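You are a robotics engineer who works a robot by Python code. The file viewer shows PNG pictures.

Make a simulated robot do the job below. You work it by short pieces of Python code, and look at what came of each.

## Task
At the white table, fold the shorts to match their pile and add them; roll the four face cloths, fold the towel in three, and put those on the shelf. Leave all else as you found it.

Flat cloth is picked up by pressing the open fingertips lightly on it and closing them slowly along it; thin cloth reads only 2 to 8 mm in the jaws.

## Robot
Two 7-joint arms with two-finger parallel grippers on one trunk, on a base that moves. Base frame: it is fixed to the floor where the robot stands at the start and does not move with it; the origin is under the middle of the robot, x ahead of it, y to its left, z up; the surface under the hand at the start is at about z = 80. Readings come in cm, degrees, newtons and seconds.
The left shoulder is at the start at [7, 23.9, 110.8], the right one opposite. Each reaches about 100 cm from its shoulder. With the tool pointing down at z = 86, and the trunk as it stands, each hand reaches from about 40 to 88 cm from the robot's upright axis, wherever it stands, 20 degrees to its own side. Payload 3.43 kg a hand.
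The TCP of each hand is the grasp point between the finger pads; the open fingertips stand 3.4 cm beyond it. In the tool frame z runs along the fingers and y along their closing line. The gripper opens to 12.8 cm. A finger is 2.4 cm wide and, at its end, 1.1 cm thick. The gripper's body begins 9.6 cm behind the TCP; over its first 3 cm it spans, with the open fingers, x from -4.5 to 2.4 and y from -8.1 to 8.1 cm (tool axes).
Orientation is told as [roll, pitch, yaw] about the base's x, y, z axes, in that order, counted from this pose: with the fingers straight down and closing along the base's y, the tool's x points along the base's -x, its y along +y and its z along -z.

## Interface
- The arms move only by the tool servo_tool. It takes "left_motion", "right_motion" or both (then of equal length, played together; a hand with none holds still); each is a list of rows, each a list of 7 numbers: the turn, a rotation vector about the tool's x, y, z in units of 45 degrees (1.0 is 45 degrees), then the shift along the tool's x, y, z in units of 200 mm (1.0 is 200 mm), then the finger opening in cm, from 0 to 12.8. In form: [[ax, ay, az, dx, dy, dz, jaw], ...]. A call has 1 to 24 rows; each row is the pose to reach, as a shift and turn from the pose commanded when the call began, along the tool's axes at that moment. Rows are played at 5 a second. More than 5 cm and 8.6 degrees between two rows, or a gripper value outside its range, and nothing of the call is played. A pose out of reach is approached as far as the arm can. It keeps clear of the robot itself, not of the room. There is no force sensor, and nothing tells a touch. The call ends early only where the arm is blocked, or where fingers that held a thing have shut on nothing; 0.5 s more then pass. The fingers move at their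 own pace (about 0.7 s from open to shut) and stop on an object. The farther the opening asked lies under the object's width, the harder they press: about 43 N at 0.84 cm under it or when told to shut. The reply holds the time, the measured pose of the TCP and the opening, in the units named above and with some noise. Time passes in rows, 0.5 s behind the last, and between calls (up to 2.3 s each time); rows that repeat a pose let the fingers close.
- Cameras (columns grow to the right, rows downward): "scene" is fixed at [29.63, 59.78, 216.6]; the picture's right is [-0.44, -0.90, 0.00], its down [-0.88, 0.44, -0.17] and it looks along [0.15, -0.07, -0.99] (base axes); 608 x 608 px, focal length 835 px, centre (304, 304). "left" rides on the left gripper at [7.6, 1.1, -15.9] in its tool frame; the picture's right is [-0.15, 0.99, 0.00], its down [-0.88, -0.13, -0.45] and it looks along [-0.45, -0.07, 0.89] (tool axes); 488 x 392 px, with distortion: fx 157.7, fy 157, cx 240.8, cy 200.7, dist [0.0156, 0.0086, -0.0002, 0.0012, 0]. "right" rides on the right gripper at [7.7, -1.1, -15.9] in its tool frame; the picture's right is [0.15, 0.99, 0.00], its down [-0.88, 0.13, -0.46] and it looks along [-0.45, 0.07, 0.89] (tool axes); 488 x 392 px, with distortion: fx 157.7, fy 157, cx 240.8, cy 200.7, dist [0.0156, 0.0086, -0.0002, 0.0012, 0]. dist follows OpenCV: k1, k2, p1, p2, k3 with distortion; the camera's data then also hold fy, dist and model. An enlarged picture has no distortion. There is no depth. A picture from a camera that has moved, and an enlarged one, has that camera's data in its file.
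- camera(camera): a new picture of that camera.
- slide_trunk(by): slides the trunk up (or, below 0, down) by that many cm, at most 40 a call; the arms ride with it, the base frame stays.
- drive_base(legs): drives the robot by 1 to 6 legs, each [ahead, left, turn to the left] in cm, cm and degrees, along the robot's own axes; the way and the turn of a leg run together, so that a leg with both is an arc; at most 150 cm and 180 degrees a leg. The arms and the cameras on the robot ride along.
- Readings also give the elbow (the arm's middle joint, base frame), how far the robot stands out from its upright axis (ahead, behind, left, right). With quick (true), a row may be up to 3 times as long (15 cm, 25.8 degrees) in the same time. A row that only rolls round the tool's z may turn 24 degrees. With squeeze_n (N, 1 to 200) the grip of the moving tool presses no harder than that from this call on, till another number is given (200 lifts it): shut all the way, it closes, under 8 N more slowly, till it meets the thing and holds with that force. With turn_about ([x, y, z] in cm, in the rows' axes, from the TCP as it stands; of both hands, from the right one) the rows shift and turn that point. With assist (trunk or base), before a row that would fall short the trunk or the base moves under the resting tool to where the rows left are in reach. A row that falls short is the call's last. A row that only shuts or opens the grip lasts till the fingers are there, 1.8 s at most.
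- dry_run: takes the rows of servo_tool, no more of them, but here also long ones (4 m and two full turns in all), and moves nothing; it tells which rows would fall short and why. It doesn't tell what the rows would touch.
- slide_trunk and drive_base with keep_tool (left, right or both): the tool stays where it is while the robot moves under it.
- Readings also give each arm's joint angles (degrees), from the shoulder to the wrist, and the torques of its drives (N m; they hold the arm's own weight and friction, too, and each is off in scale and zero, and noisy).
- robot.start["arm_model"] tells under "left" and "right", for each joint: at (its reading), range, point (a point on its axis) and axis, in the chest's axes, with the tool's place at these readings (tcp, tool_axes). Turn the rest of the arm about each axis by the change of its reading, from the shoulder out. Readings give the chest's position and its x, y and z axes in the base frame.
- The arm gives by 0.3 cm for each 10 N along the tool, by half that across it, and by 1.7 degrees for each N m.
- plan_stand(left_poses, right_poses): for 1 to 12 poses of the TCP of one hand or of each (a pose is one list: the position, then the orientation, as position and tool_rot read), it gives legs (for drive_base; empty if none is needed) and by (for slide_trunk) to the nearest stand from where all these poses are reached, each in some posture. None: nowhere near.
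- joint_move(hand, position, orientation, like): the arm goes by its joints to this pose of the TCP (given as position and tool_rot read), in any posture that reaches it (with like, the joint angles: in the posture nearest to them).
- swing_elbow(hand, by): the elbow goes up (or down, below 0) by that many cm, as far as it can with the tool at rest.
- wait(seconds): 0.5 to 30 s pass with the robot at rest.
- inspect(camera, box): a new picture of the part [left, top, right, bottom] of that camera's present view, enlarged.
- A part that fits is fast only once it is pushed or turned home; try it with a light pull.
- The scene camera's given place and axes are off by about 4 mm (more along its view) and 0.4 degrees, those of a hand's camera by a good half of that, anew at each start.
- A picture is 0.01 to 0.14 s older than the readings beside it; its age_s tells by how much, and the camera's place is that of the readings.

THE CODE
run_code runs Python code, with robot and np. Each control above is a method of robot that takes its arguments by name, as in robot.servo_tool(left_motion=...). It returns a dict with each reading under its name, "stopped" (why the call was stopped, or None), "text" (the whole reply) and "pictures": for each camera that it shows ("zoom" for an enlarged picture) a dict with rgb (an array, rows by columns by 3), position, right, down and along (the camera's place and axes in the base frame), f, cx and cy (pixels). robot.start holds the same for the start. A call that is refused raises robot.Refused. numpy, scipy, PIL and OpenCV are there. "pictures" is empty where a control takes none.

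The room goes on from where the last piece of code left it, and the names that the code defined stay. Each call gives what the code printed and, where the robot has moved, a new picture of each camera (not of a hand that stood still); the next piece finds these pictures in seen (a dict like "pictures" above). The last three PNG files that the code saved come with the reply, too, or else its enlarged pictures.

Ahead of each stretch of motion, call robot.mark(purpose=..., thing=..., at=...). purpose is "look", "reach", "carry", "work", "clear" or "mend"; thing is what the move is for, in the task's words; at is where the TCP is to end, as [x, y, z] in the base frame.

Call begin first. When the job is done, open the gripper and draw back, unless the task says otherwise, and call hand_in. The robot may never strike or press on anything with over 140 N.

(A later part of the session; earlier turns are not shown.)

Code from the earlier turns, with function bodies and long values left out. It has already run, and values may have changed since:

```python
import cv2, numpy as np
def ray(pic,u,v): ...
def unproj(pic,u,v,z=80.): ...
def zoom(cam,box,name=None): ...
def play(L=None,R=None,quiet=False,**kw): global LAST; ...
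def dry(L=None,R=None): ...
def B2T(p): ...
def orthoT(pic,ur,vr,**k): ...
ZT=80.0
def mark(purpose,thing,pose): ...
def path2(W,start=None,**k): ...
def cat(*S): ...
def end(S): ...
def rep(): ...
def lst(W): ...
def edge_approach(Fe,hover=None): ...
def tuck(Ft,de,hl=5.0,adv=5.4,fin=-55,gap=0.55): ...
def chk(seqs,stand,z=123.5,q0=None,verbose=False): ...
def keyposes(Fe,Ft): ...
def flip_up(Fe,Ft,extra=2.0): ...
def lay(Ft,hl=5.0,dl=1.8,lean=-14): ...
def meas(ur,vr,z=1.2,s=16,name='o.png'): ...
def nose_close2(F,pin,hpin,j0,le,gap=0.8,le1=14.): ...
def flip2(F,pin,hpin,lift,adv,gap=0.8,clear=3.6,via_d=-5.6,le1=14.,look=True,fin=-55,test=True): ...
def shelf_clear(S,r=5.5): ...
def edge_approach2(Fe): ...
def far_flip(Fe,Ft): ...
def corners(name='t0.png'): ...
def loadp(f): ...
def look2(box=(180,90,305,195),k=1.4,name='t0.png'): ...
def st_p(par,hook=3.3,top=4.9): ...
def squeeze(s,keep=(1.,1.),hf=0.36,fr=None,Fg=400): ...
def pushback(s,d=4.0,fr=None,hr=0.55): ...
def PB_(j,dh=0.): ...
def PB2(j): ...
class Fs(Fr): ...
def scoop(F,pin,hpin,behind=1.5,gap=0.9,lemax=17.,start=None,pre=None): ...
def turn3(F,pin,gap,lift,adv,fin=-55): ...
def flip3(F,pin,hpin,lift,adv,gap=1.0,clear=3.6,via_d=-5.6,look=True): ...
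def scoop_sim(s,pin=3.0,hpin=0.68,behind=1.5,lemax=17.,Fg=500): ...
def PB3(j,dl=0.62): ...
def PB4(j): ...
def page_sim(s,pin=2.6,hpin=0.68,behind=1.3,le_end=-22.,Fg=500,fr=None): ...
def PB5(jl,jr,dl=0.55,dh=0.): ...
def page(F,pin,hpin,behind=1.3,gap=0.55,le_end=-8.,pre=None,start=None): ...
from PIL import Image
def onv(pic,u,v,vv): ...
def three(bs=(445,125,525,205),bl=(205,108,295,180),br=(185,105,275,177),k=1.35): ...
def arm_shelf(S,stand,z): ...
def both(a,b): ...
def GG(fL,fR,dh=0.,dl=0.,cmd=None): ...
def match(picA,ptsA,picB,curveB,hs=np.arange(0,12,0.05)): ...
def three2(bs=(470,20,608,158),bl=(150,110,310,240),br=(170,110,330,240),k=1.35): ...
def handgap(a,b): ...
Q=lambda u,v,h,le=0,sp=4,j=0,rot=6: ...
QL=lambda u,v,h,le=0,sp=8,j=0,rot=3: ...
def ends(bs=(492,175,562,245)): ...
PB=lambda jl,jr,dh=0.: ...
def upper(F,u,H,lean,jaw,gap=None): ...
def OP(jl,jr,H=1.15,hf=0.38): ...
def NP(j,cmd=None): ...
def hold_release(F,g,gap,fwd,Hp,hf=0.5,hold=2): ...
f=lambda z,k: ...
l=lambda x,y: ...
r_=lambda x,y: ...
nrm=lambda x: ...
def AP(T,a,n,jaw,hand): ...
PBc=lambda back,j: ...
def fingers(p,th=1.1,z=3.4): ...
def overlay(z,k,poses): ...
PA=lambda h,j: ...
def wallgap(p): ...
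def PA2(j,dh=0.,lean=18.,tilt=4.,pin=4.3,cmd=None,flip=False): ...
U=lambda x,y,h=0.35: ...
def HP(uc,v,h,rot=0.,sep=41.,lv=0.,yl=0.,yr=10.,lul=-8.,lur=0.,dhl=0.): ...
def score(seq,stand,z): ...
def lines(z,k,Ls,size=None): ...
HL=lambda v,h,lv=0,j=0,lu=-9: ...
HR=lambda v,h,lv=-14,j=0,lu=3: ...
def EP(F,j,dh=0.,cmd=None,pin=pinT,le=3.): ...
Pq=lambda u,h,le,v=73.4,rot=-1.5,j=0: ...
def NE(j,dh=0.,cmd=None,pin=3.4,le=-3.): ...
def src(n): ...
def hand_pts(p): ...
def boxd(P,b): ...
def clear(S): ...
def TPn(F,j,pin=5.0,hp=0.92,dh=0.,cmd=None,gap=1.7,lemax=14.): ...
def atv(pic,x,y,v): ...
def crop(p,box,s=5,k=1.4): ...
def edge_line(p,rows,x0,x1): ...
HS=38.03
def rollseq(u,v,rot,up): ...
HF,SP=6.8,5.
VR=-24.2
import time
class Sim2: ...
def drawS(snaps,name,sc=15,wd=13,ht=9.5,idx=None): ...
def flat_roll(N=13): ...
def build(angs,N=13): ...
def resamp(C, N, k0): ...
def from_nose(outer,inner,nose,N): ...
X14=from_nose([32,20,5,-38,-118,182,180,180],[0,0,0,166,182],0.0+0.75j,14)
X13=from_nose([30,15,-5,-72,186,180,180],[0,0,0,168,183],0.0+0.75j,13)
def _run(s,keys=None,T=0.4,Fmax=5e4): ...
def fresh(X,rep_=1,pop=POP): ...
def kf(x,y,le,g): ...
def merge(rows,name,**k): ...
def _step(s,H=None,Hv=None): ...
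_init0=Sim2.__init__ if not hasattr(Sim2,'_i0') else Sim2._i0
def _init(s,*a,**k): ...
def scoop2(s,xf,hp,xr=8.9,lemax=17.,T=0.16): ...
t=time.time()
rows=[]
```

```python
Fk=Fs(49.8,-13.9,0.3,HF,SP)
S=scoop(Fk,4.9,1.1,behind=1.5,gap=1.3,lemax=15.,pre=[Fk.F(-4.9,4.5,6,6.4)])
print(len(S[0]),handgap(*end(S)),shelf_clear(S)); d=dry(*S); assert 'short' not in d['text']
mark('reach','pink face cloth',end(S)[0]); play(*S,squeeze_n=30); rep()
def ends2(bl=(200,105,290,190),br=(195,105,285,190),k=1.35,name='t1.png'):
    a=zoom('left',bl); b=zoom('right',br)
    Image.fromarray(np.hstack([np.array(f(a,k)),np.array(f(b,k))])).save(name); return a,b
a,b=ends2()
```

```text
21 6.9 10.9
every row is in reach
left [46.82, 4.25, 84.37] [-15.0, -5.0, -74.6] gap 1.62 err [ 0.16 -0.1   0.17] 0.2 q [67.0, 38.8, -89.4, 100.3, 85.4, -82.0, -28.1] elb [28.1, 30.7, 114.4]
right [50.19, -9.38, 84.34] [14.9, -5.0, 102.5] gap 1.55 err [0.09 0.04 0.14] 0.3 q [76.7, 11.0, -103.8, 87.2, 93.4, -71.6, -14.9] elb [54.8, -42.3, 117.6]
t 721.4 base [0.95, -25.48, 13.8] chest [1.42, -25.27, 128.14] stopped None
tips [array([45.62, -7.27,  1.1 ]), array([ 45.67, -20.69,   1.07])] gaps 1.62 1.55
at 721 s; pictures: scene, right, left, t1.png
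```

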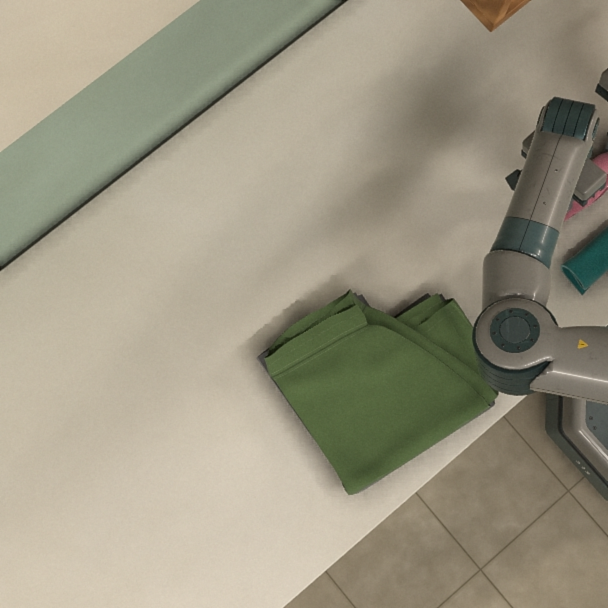

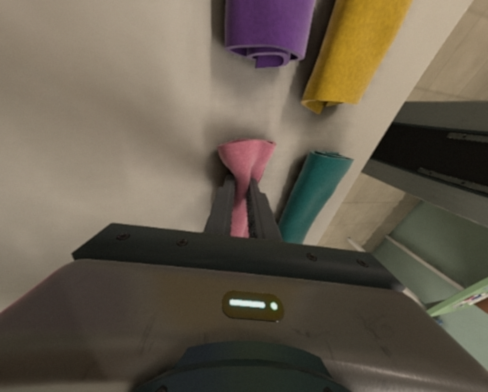

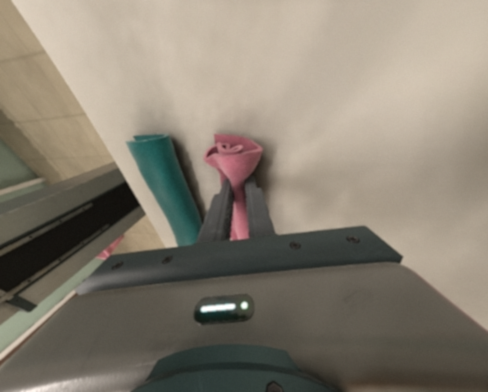

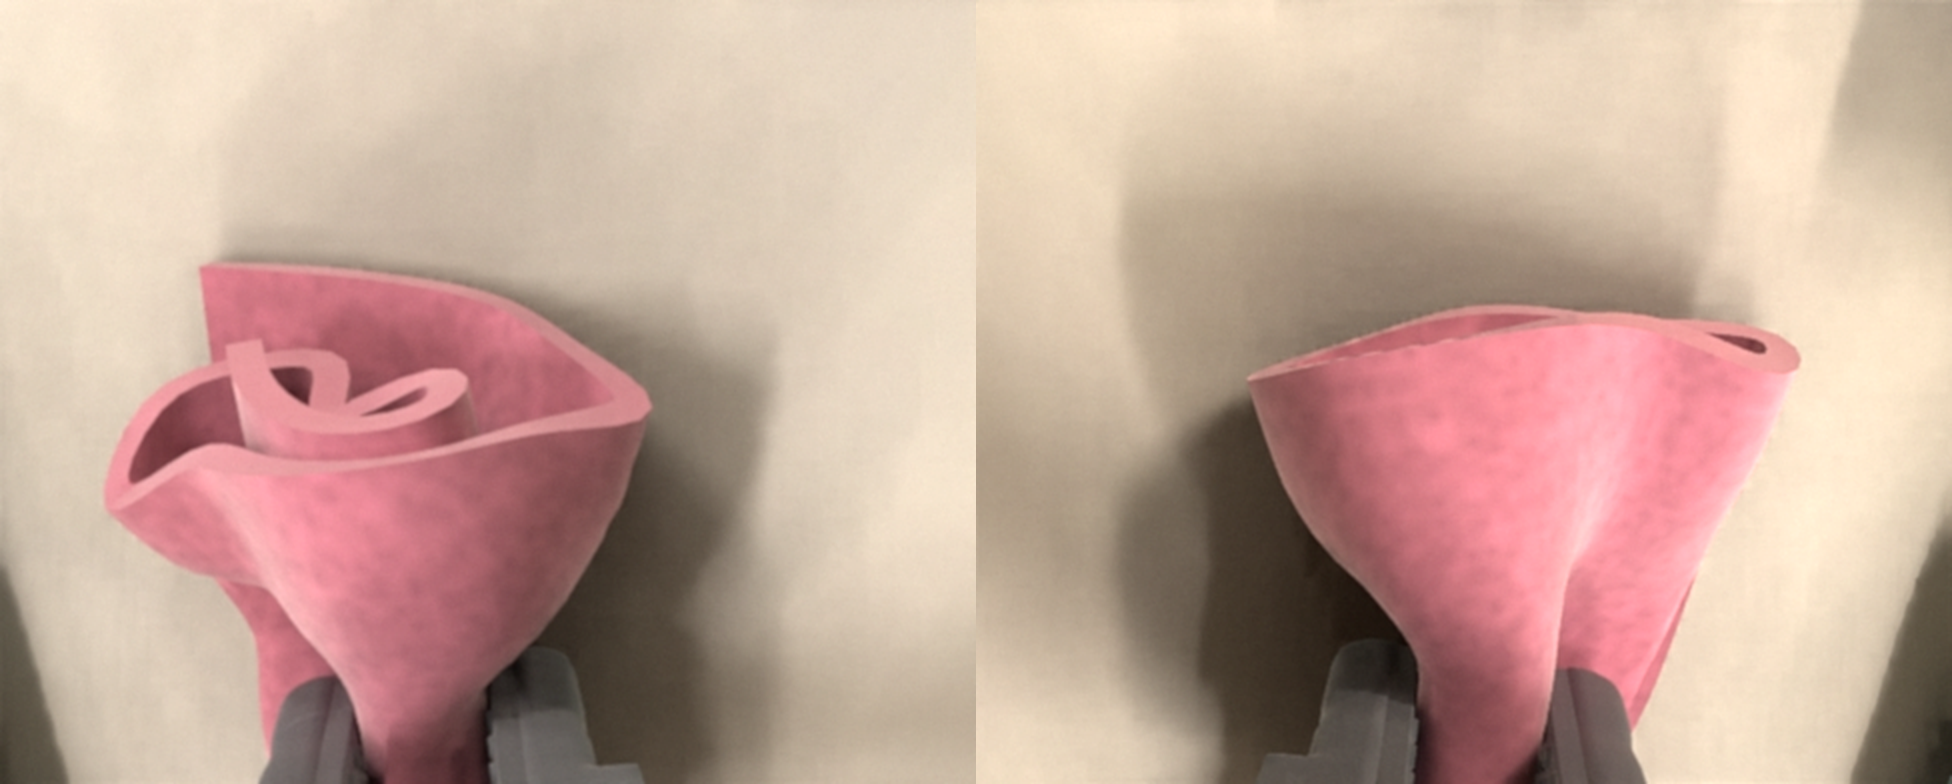

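```python
Fb=Fs(0,VR,0,HF,SP)
P_=lambda u,h,le,j=0,v=VR:Fs(0,v,0,HF,SP).P(u,h,le,j)
S=path2([P_(45.6,4,8,v=-13.9),P_(47,12,-3,v=-15),P_(51,28,-15,v=-19),P_(58,45,-22,v=-23),P_(68,49,-24),P_(78,47,-24)],v=3.2,smooth=4)
print(len(S[0]),clear(S)); d=dry(*S); assert 'short' not in d['text']
mark('carry','pink face cloth',end(S)[0]); play(*S); rep()
a,b=ends2(k=1.4)
```

```text
23 {'board': 11.7, 'panL': 11.7, 'panR': 36.9, 'wall': 17.9}
every row is in reach
left [78.49, 1.41, 130.12] [24.1, -4.7, -78.2] gap 1.47 err [-0.   -0.11  0.03] 0.2 q [104.6, 13.5, -77.0, 58.7, 80.0, -90.6, -45.9] elb [40.2, 15.8, 139.6]
right [81.84, -12.35, 130.14] [-23.9, -4.6, 105.8] gap 1.34 err [-0.01 -0.08  0.05] 0.2 q [110.2, 12.2, -89.9, 57.0, 90.9, -83.8, -45.5] elb [53.6, -43.4, 142.9]
t 726.7 base [0.95, -25.48, 13.8] chest [1.56, -25.32, 128.18] stopped None
tips [array([ 77.97, -17.51,  47.03]), array([ 77.96, -31.07,  47.04])] gaps 1.47 1.34
at 727 s; pictures: scene, right, left, t1.png
```

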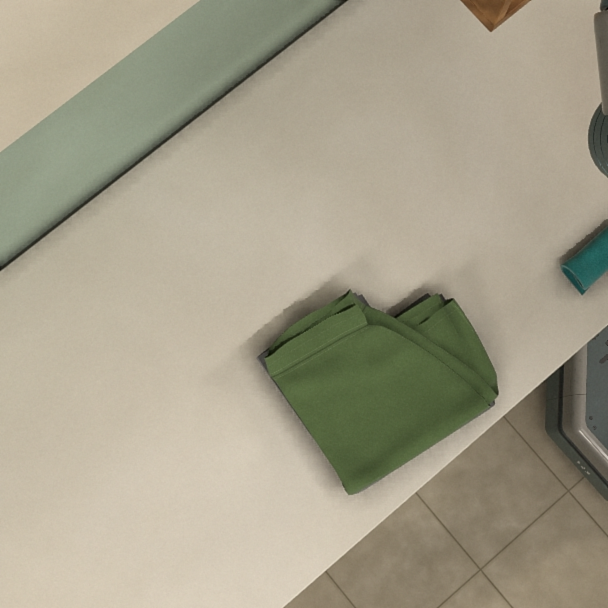

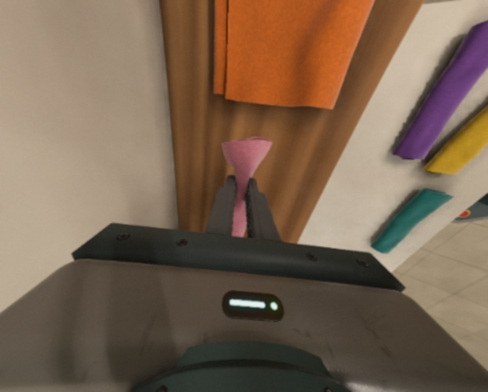

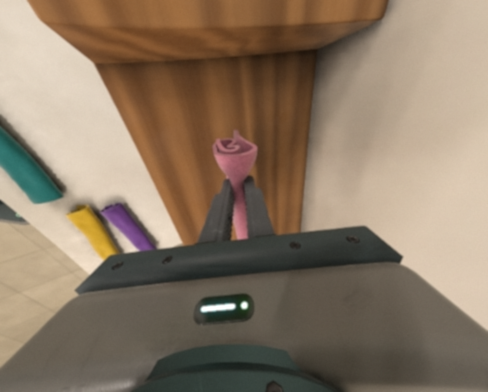

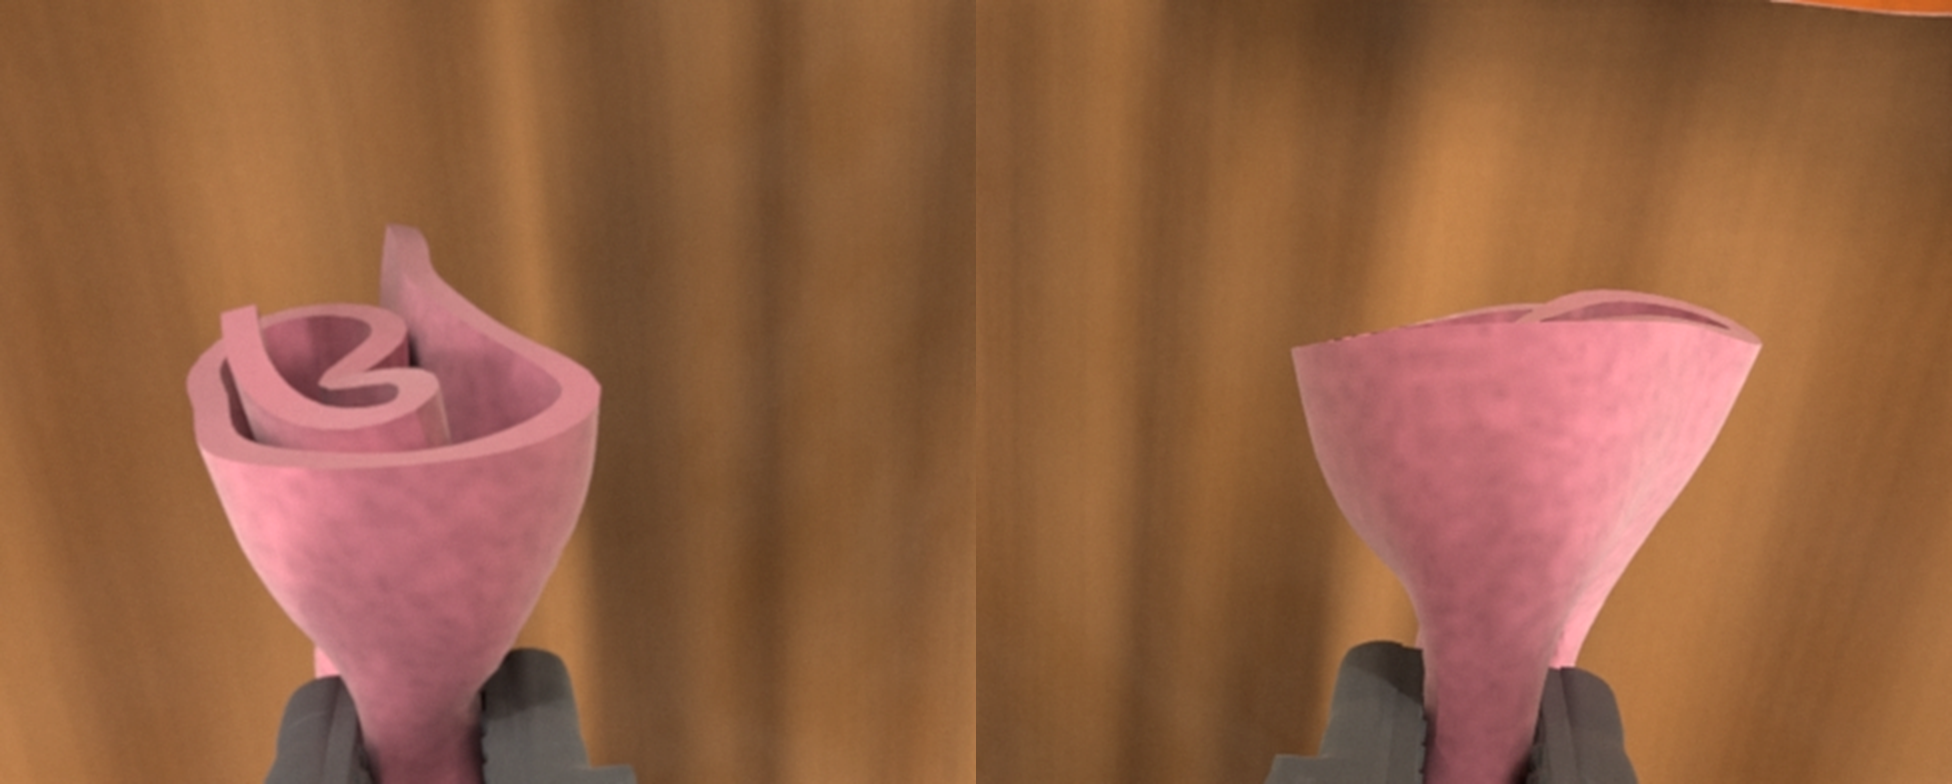

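```python
print('tail corner',[np.round(atv(a,395/2,228/2,v),1) for v in (-10.4,-10.8,-11.2)])
S=path2([P_(79.3,HS+5.6,-26),P_(82.5,HS+4.0,-31),P_(86,HS+3.0,-40)],v=1.4,w=5,smooth=1.2)
print(len(S[0]),clear(S)); d=dry(*S); assert 'short' not in d['text']
mark('carry','pink face cloth',P_(94,HS+2,-58)[0]); play(*S); rep()
a,b=ends2(k=1.4)
```

```text
tail corner [array([ 77.6, -10.4,  48.9]), array([ 78.7, -10.8,  46.2]), array([ 79.8, -11.2,  43.4])]
9 {'board': 7.5, 'panL': 6.1, 'panR': 34.2, 'wall': 14.1}
every row is in reach
left [85.56, 3.07, 123.59] [40.3, -3.9, -79.2] gap 1.46 err [ 0.07 -0.15 -0.03] 0.4 q [97.7, 15.3, -81.3, 62.8, 65.1, -71.8, -41.8] elb [40.8, 17.2, 134.39]
right [88.9, -10.68, 123.53] [-40.1, -4.0, 107.0] gap 1.3 err [ 0.05 -0.12 -0.09] 0.2 q [104.0, 13.8, -95.0, 61.4, 75.4, -64.5, -39.2] elb [55.1, -44.3, 138.2]
t 729.3 base [0.95, -25.48, 13.8] chest [1.62, -25.32, 128.22] stopped None
tips [array([ 86.04, -17.56,  41.  ]), array([ 86.02, -31.11,  40.94])] gaps 1.46 1.3
at 729 s; pictures: scene, right, left, t1.png
```

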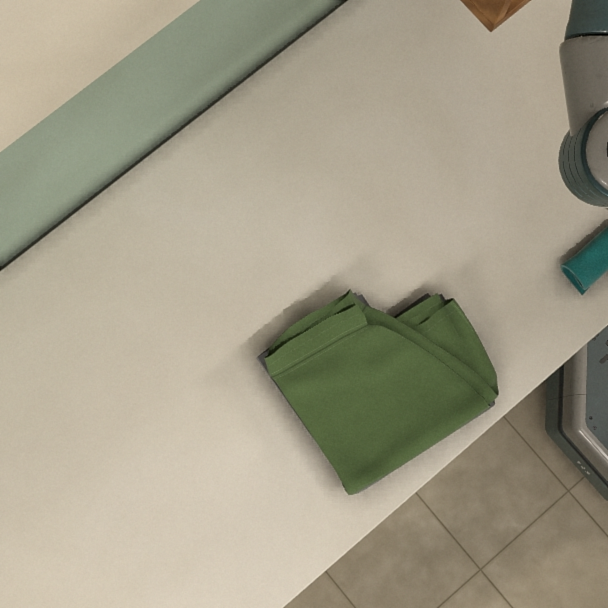

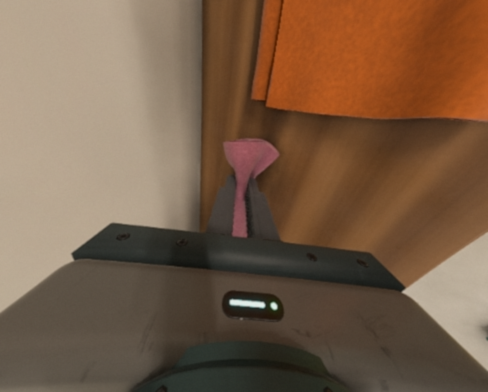

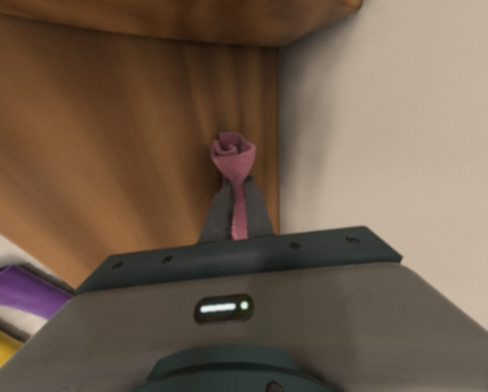

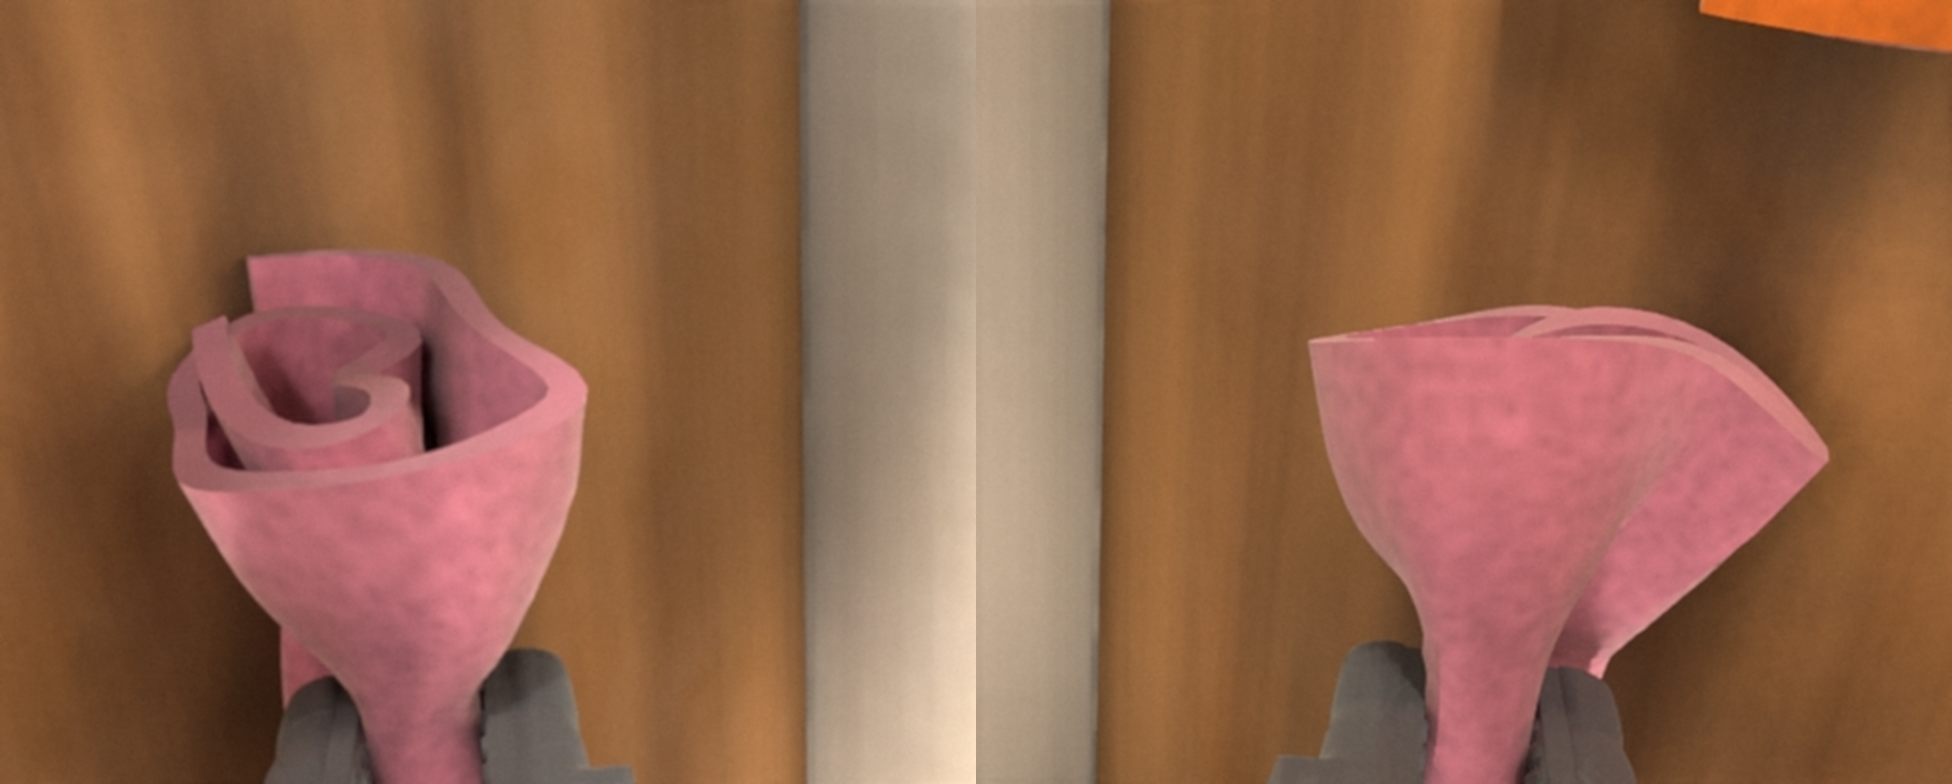

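```python
S=path2([P_(90,HS+3.05,-51),P_(95.6,HS+3.05,-59)],v=1.5,w=5,smooth=1.2)
print(len(S[0]),clear(S)); d=dry(*S); assert 'short' not in d['text']
play(*S); rep()
a,b=ends2(k=1.6)
```

```text
7 {'board': 2.6, 'panL': 2.7, 'panR': 33.5, 'wall': 8.3}
every row is in reach
left [94.22, 5.2, 122.71] [58.6, -2.6, -80.7] gap 1.23 err [ 0.11 -0.13 -0.11] 0.5 q [93.1, 11.4, -82.9, 51.9, 48.8, -51.1, -40.6] elb [42.3, 14.6, 131.0]
right [97.59, -8.53, 122.79] [-58.8, -2.9, 108.1] gap 1.3 err [ 0.12 -0.07 -0.03] 0.5 q [99.1, 9.5, -98.3, 50.5, 58.3, -45.1, -34.2] elb [55.4, -40.9, 134.6]
t 731.2 base [0.96, -25.48, 13.8] chest [1.69, -25.3, 128.24] stopped None
tips [array([ 95.66, -17.55,  40.94]), array([ 95.69, -31.08,  41.03])] gaps 1.23 1.3
at 731 s; pictures: scene, right, left, t1.png
```

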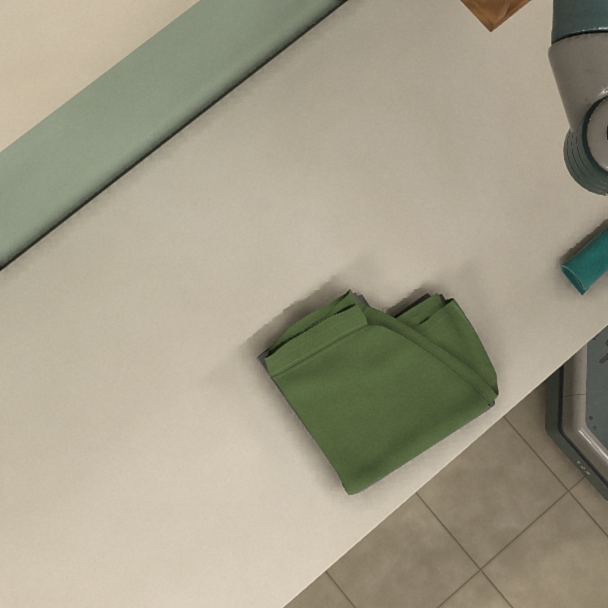

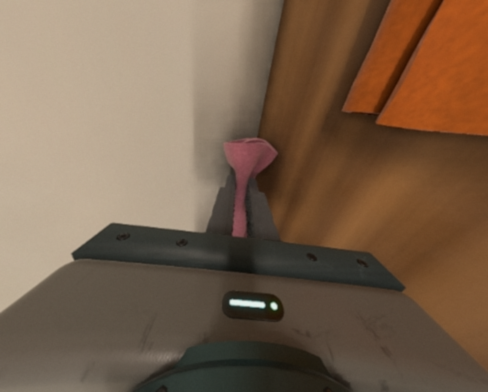

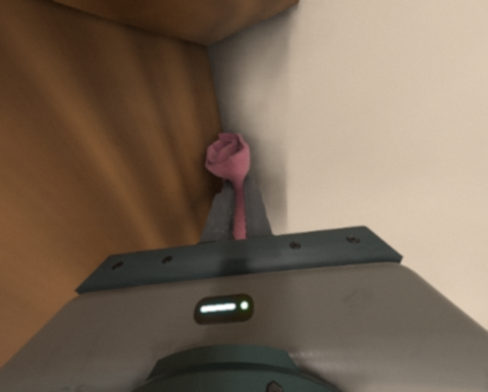

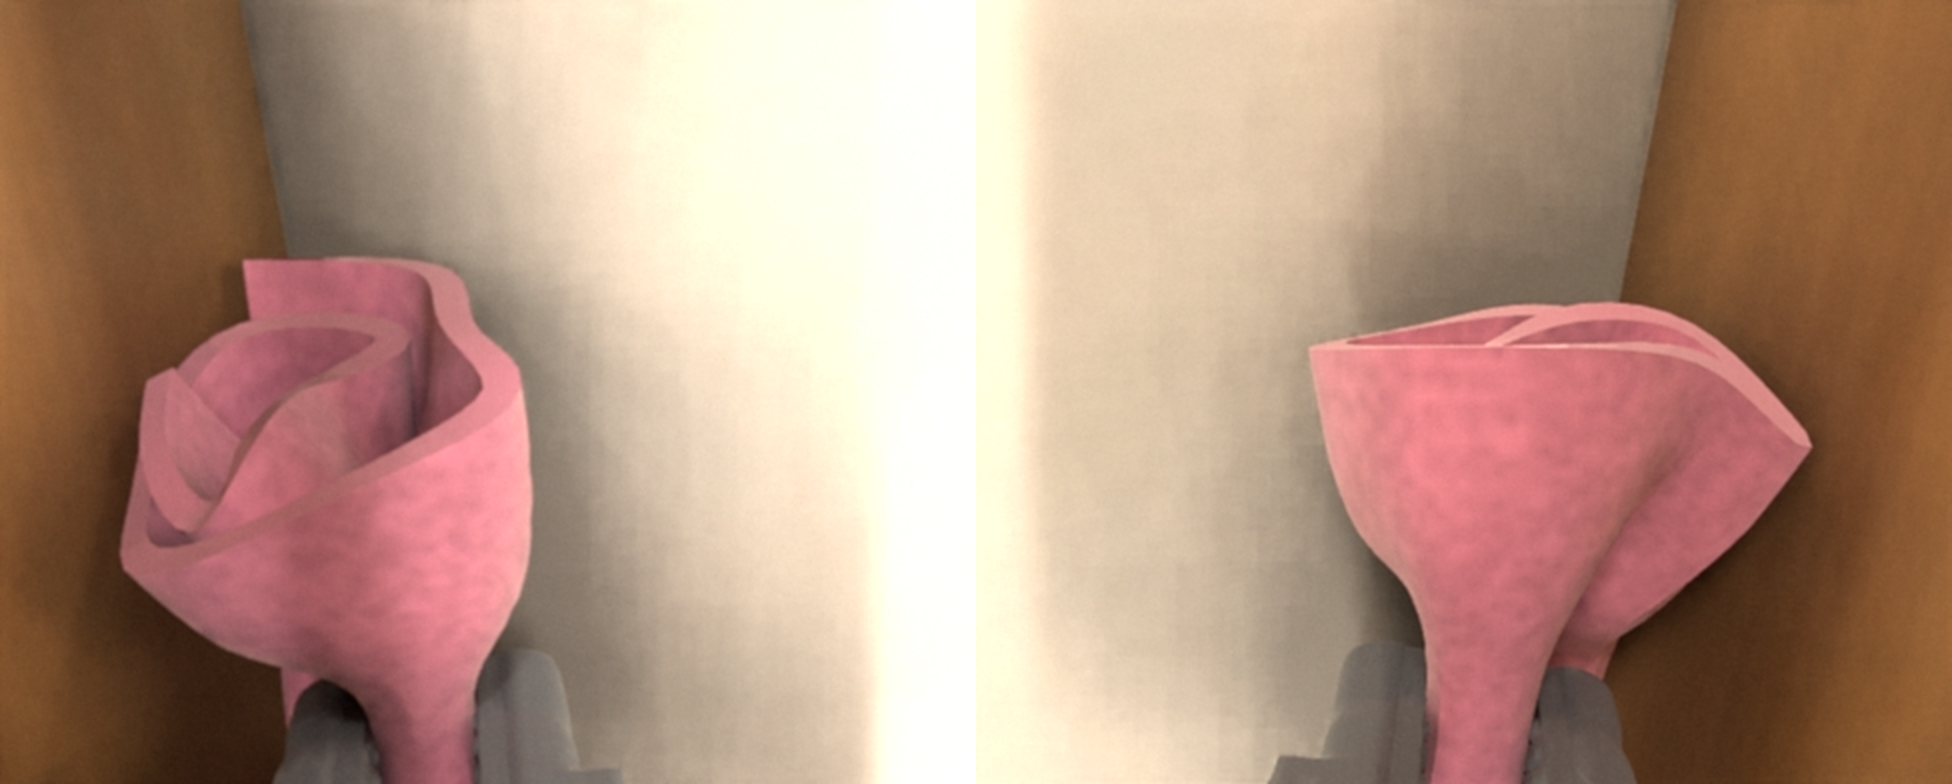

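```python
def atu(pic,x,y,u):
    o=B2T(pic['position']); d=B2T(np.array(pic['position'])+ray(pic,x,y))-o; t=(u-o[0])/d[0]; return o+d*t-[0,0,ZT]
def ath(pic,x,y,h): return B2T(unproj(pic,x,y,ZT+h))-[0,0,ZT]
print('cams',np.round(B2T(a['position']),1),np.round(B2T(b['position']),1))
for nm,p_,x,y in (('L tail',a,245,262),('L tailcorner',a,450,270),('L rearfold',a,520,370),('L front',a,125,565),('L flap end',a,160,375),('L inner rear',a,410,340),('R nose',b,1810-976,447),('R rear',b,1310-976,349),('R mid',b,1620-976,305),('R near finger',b,1618-976,635)):
    print(nm,[np.round(atu(p_,x/2,y/2,u),1).tolist() for u in (92,94,96,97.8)],'| h38.4',np.round(ath(p_,x/2,y/2,38.4),1))
```

```text
cams [ 80.4  -8.1 131.6] [ 80.5 -40.5 131.7]
L tail [[92.0, -10.3, 42.2], [94.0, -10.6, 40.5], [96.0, -11.0, 38.9], [97.8, -11.3, 37.4]] | h38.4 [ 96.6 -11.1  38.4]
L tailcorner [[92.0, -10.4, 44.4], [94.0, -10.8, 43.2], [96.0, -11.2, 41.9], [97.8, -11.6, 40.8]] | h38.4 [101.6 -12.3  38.4]
L rearfold [[92.0, -11.3, 45.0], [94.0, -11.8, 43.8], [96.0, -12.4, 42.7], [97.8, -12.8, 41.6]] | h38.4 [103.4 -14.4  38.4]
L front [[92.0, -13.4, 39.5], [94.0, -14.3, 37.4], [96.0, -15.3, 35.3], [97.8, -16.1, 33.4]] | h38.4 [ 93.  -13.9  38.4]
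L flap end [[92.0, -11.3, 40.7], [94.0, -11.8, 38.9], [96.0, -12.4, 37.0], [97.8, -12.9, 35.3]] | h38.4 [ 94.5 -12.   38.4]
L inner rear [[92.0, -11.0, 43.9], [94.0, -11.5, 42.5], [96.0, -12.0, 41.2], [97.8, -12.4, 40.0]] | h38.4 [100.2 -13.   38.4]
R nose [[92.0, -36.6, 40.0], [94.0, -35.9, 37.9], [96.0, -35.2, 35.9], [97.8, -34.6, 34.0]] | h38.4 [ 93.5 -36.1  38.4]
R rear [[92.0, -37.6, 46.0], [94.0, -37.0, 45.0], [96.0, -36.5, 44.0], [97.8, -36.1, 43.2]] | h38.4 [107.4 -33.6  38.4]
R mid [[92.0, -38.0, 42.9], [94.0, -37.6, 41.3], [96.0, -37.1, 39.8], [97.8, -36.7, 38.4]] | h38.4 [ 97.8 -36.7  38.4]
R near finger [[92.0, -34.6, 42.1], [94.0, -33.6, 40.4], [96.0, -32.5, 38.7], [97.8, -31.6, 37.2]] | h38.4 [ 96.4 -32.3  38.4]
at 731 s; pictures: none, as the robot has not moved
```

```python
mix=lambda A,B:(A[0],B[1])
S=path2([mix(P_(95.6,HS+3.3,-59),P_(95.9,HS+4.3,-60)),mix(P_(94.9,HS+3.0,-60),P_(95.0,HS+3.6,-60)),P_(93.8,HS+2.0,-60)],n=9,smooth=0.5)
print(len(S[0]),clear(S)); d=dry(*S); assert 'short' not in d['text']
mark('carry','pink face cloth',end(S)[0]); play(*S); rep()
a,b=ends2(k=1.6)
```

```text
9 {'board': 1.3, 'panL': 2.5, 'panR': 33.5, 'wall': 8.2}
every row is in reach
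left [92.47, 4.82, 121.66] [59.9, -2.6, -80.6] gap 1.23 err [ 0.14 -0.07 -0.06] 0.2 q [92.7, 14.6, -85.2, 60.1, 44.8, -52.4, -33.4] elb [41.4, 16.8, 130.4]
right [95.79, -8.93, 121.67] [-59.9, -2.7, 108.0] gap 1.3 err [ 0.1  -0.03 -0.05] 0.3 q [99.5, 12.5, -100.3, 58.8, 52.7, -46.3, -25.9] elb [55.7, -43.2, 134.6]
t 733.4 base [0.95, -25.48, 13.8] chest [1.67, -25.3, 128.11] stopped None
tips [array([ 93.91, -17.5 ,  39.96]), array([ 93.88, -31.05,  39.97])] gaps 1.23 1.3
at 734 s; pictures: scene, right, left, t1.png
```

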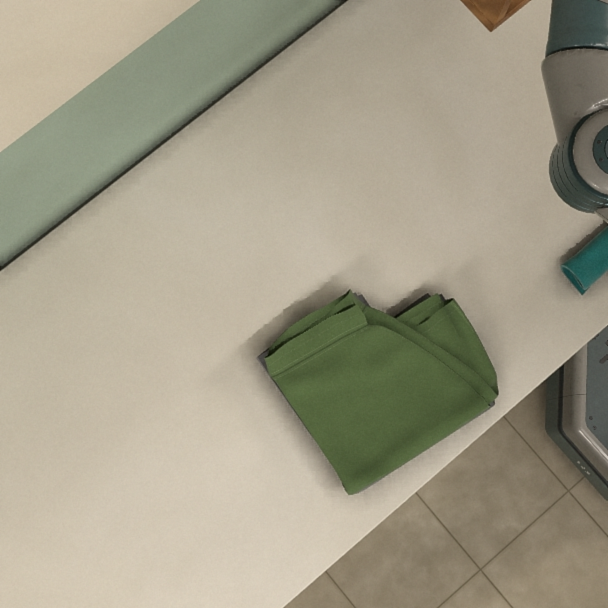

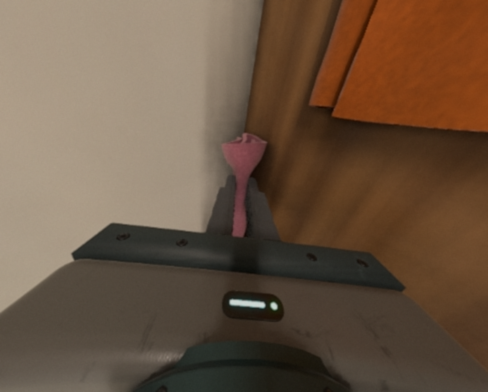

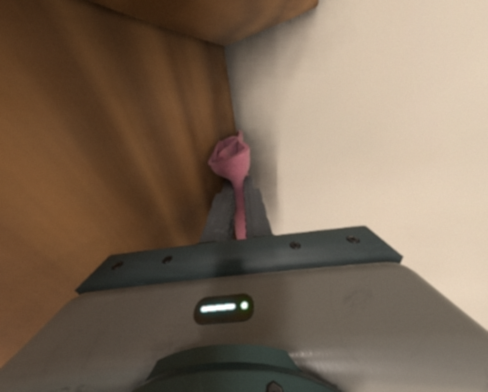

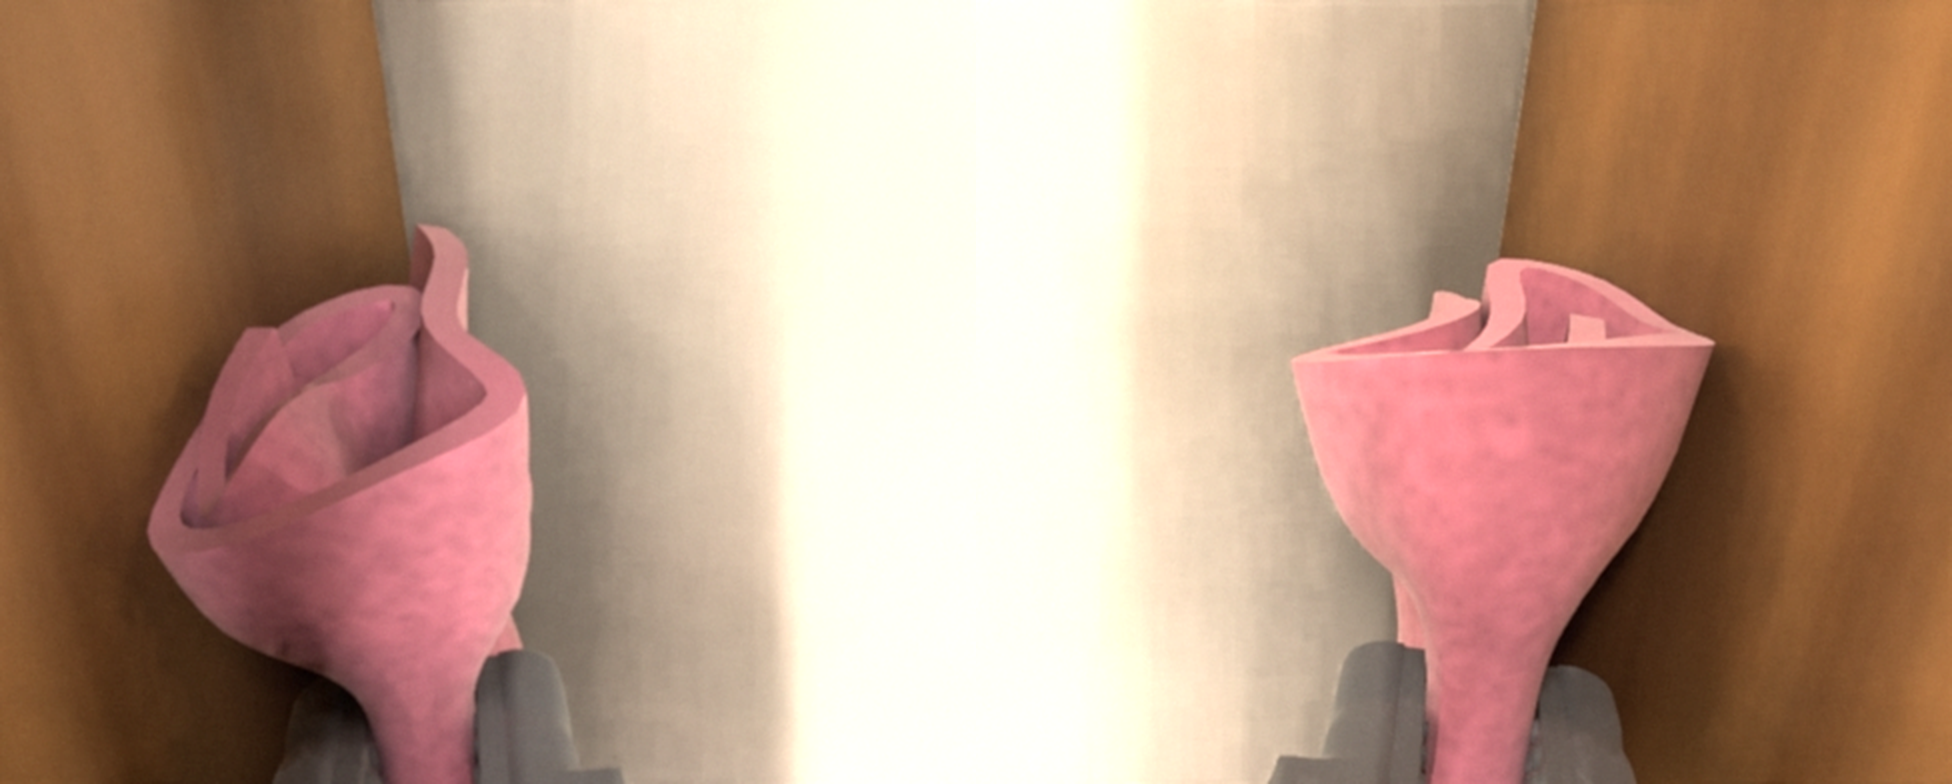

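```python
A=path2([P_(95.4,HS+2.5,-58)],n=3)
fu,fh=95.4-0.65*np.cos(np.radians(58)),HS+2.5-0.65*np.sin(np.radians(58))
B=lst([Fb.F(fu-0.1,fh-0.15,-58,1.9),Fb.F(fu-0.25,fh-0.45,-58,2.6),Fb.F(fu-0.45,fh-0.7,-58,3.3),Fb.F(fu-0.8,fh-0.75,-58,4.0),Fb.F(fu-1.1,fh-0.75,-58,4.6),Fb.F(fu-1.1,fh-0.75,-58,4.6)])
S=cat(A,B)
def fwall(S): return round(98.1-max(B2T(q)[0] for X in S for p in X for F_ in fingers(p) for q in F_),2), round(min(q[2]-ZT-HS for X in S for p in X for F_ in fingers(p) for q in F_),2)
print(len(S[0]),clear(S),fwall(S)); d=dry(*S); assert 'short' not in d['text']
mark('clear','pink face cloth',end(S)[0]); play(*S); rep()
a,b=ends2(k=1.6)
```

```text
9 {'board': 1.7, 'panL': 2.6, 'panR': 33.5, 'wall': 7.4} (np.float64(1.04), np.float64(0.21))
every row is in reach
left [93.73, 5.27, 122.96] [58.0, -2.6, -80.5] gap 4.64 err [ 0.    0.04 -0.01] 0.1 q [94.0, 11.9, -84.0, 53.0, 50.2, -52.0, -40.1] elb [42.1, 14.9, 131.4]
right [97.11, -8.49, 122.95] [-58.2, -2.7, 108.1] gap 4.58 err [ 0.02  0.07 -0.02] 0.2 q [99.7, 9.7, -98.8, 51.4, 59.0, -45.9, -34.0] elb [55.4, -41.1, 134.9]
t 737.2 base [0.95, -25.48, 13.8] chest [1.67, -25.29, 128.11] stopped None
tips [array([ 95.18, -17.36,  41.16]), array([ 95.21, -30.93,  41.16])] gaps 4.64 4.58
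at 737 s; pictures: scene, right, left, t1.png
```

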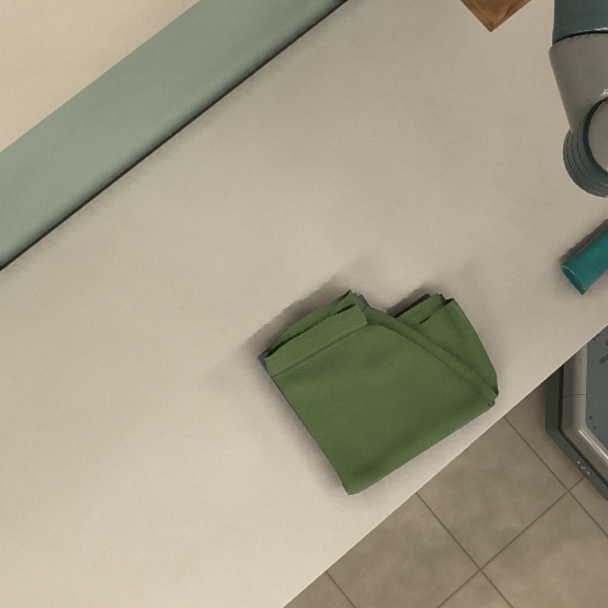

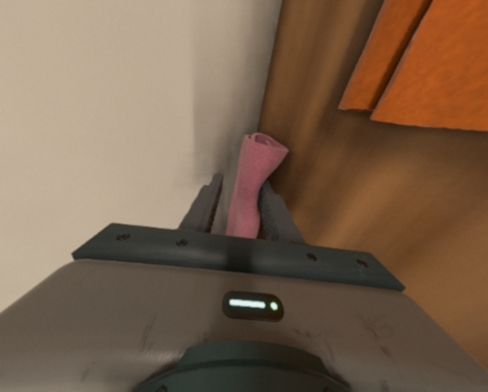

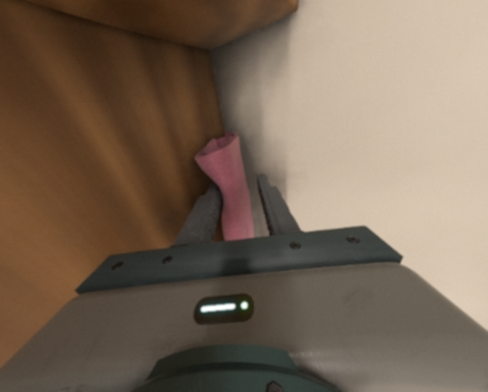

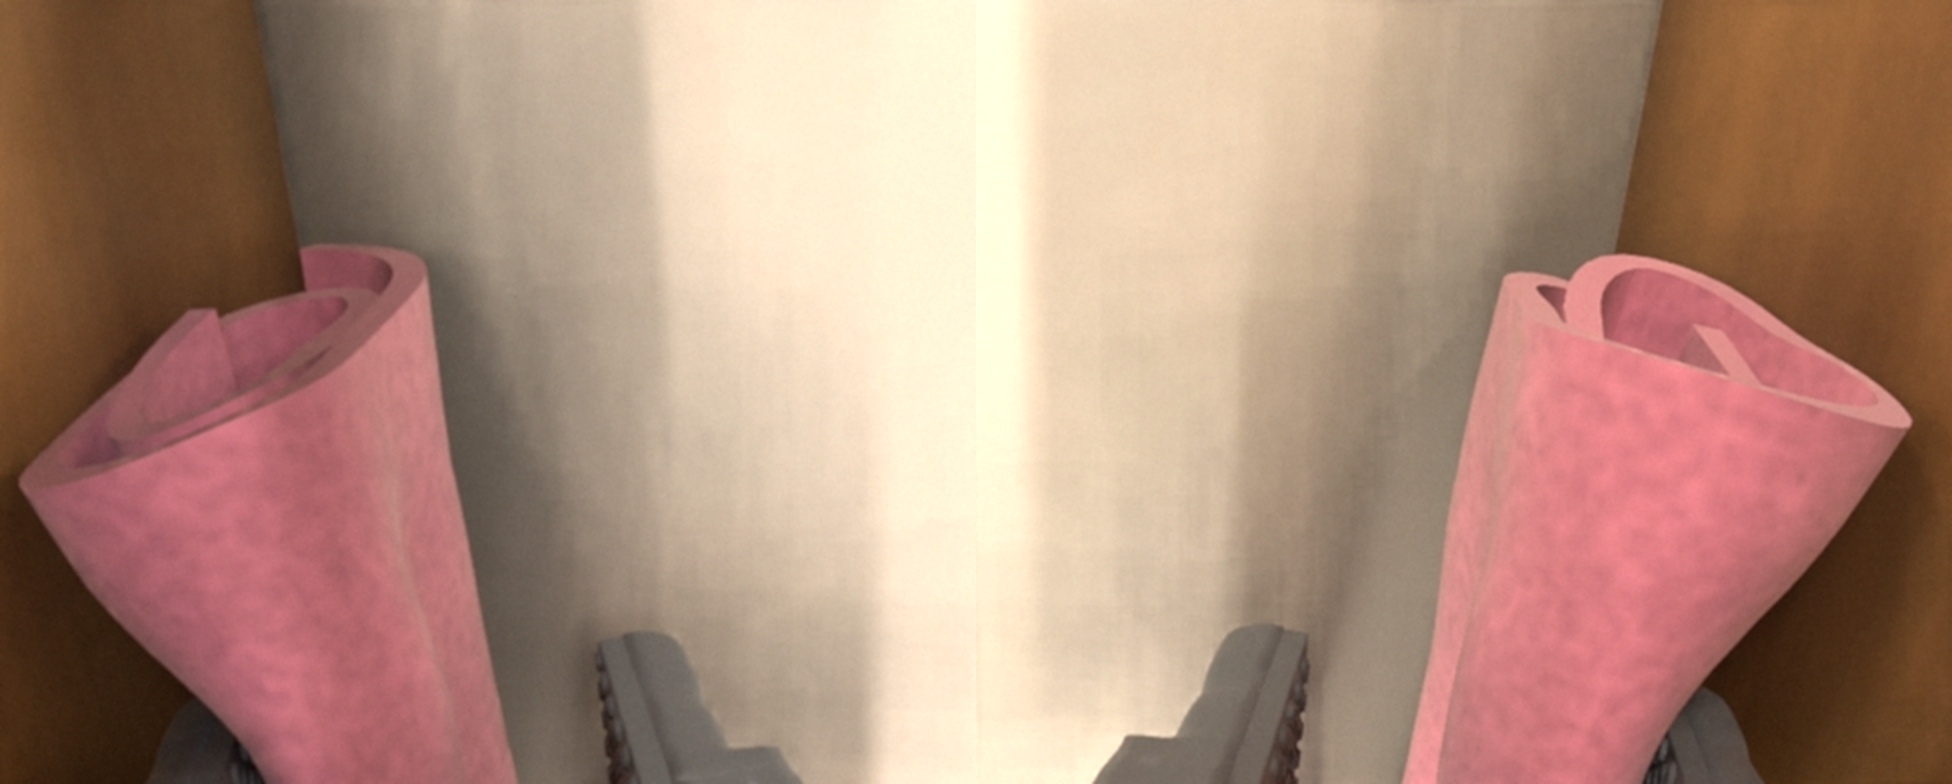

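```python
S=path2([Fb.F(fu-3.6,fh-0.7,-56,4.8),Fb.F(fu-6.5,fh+0.6,-50,5.2),P_(84,HS+6,-36,6.4)],v=1.6,smooth=1.5)
print(len(S[0]),clear(S),fwall(S)); d=dry(*S); assert 'short' not in d['text']
mark('clear','pink face cloth',end(S)[0]); play(*S); rep()
def smeas(ur=(80,101),vr=(-44,-4),z=1.3,s=24,name='o9.png',k=1.5):
    P=[robot.camera(camera=c)['pictures'][c] for c in ('left','right')]
    Image.fromarray(np.clip(np.hstack([orthoT(p,ur,vr,z=ZT+HS+z,s=s,grid=5) for p in P])*k,0,255).astype(np.uint8)).save(name); return P
smeas()
a,b=ends2((235,105,325,177),(160,105,250,177),k=1.7)
```

```text
8 {'board': 3.4, 'panL': 2.9, 'panR': 33.6, 'wall': 8.5} (np.float64(2.24), np.float64(0.26))
every row is in reach
left [83.69, 2.85, 126.71] [36.0, -4.0, -79.2] gap 6.43 err [-0.04  0.05 -0.06] 0.1 q [101.0, 14.9, -80.3, 61.3, 70.6, -77.4, -44.4] elb [40.5, 16.8, 136.7]
right [87.09, -10.97, 126.73] [-36.0, -4.3, 106.6] gap 6.48 err [ 0.    0.02 -0.04] 0.3 q [107.2, 13.1, -93.8, 59.7, 81.3, -69.9, -42.1] elb [54.4, -43.9, 140.4]
t 739.5 base [0.95, -25.48, 13.8] chest [1.66, -25.29, 128.08] stopped None
tips [array([ 83.97, -17.33,  43.97]), array([ 84.  , -30.97,  43.99])] gaps 6.43 6.48
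at 740 s; pictures: scene, right, left, o9.png, t1.png
```

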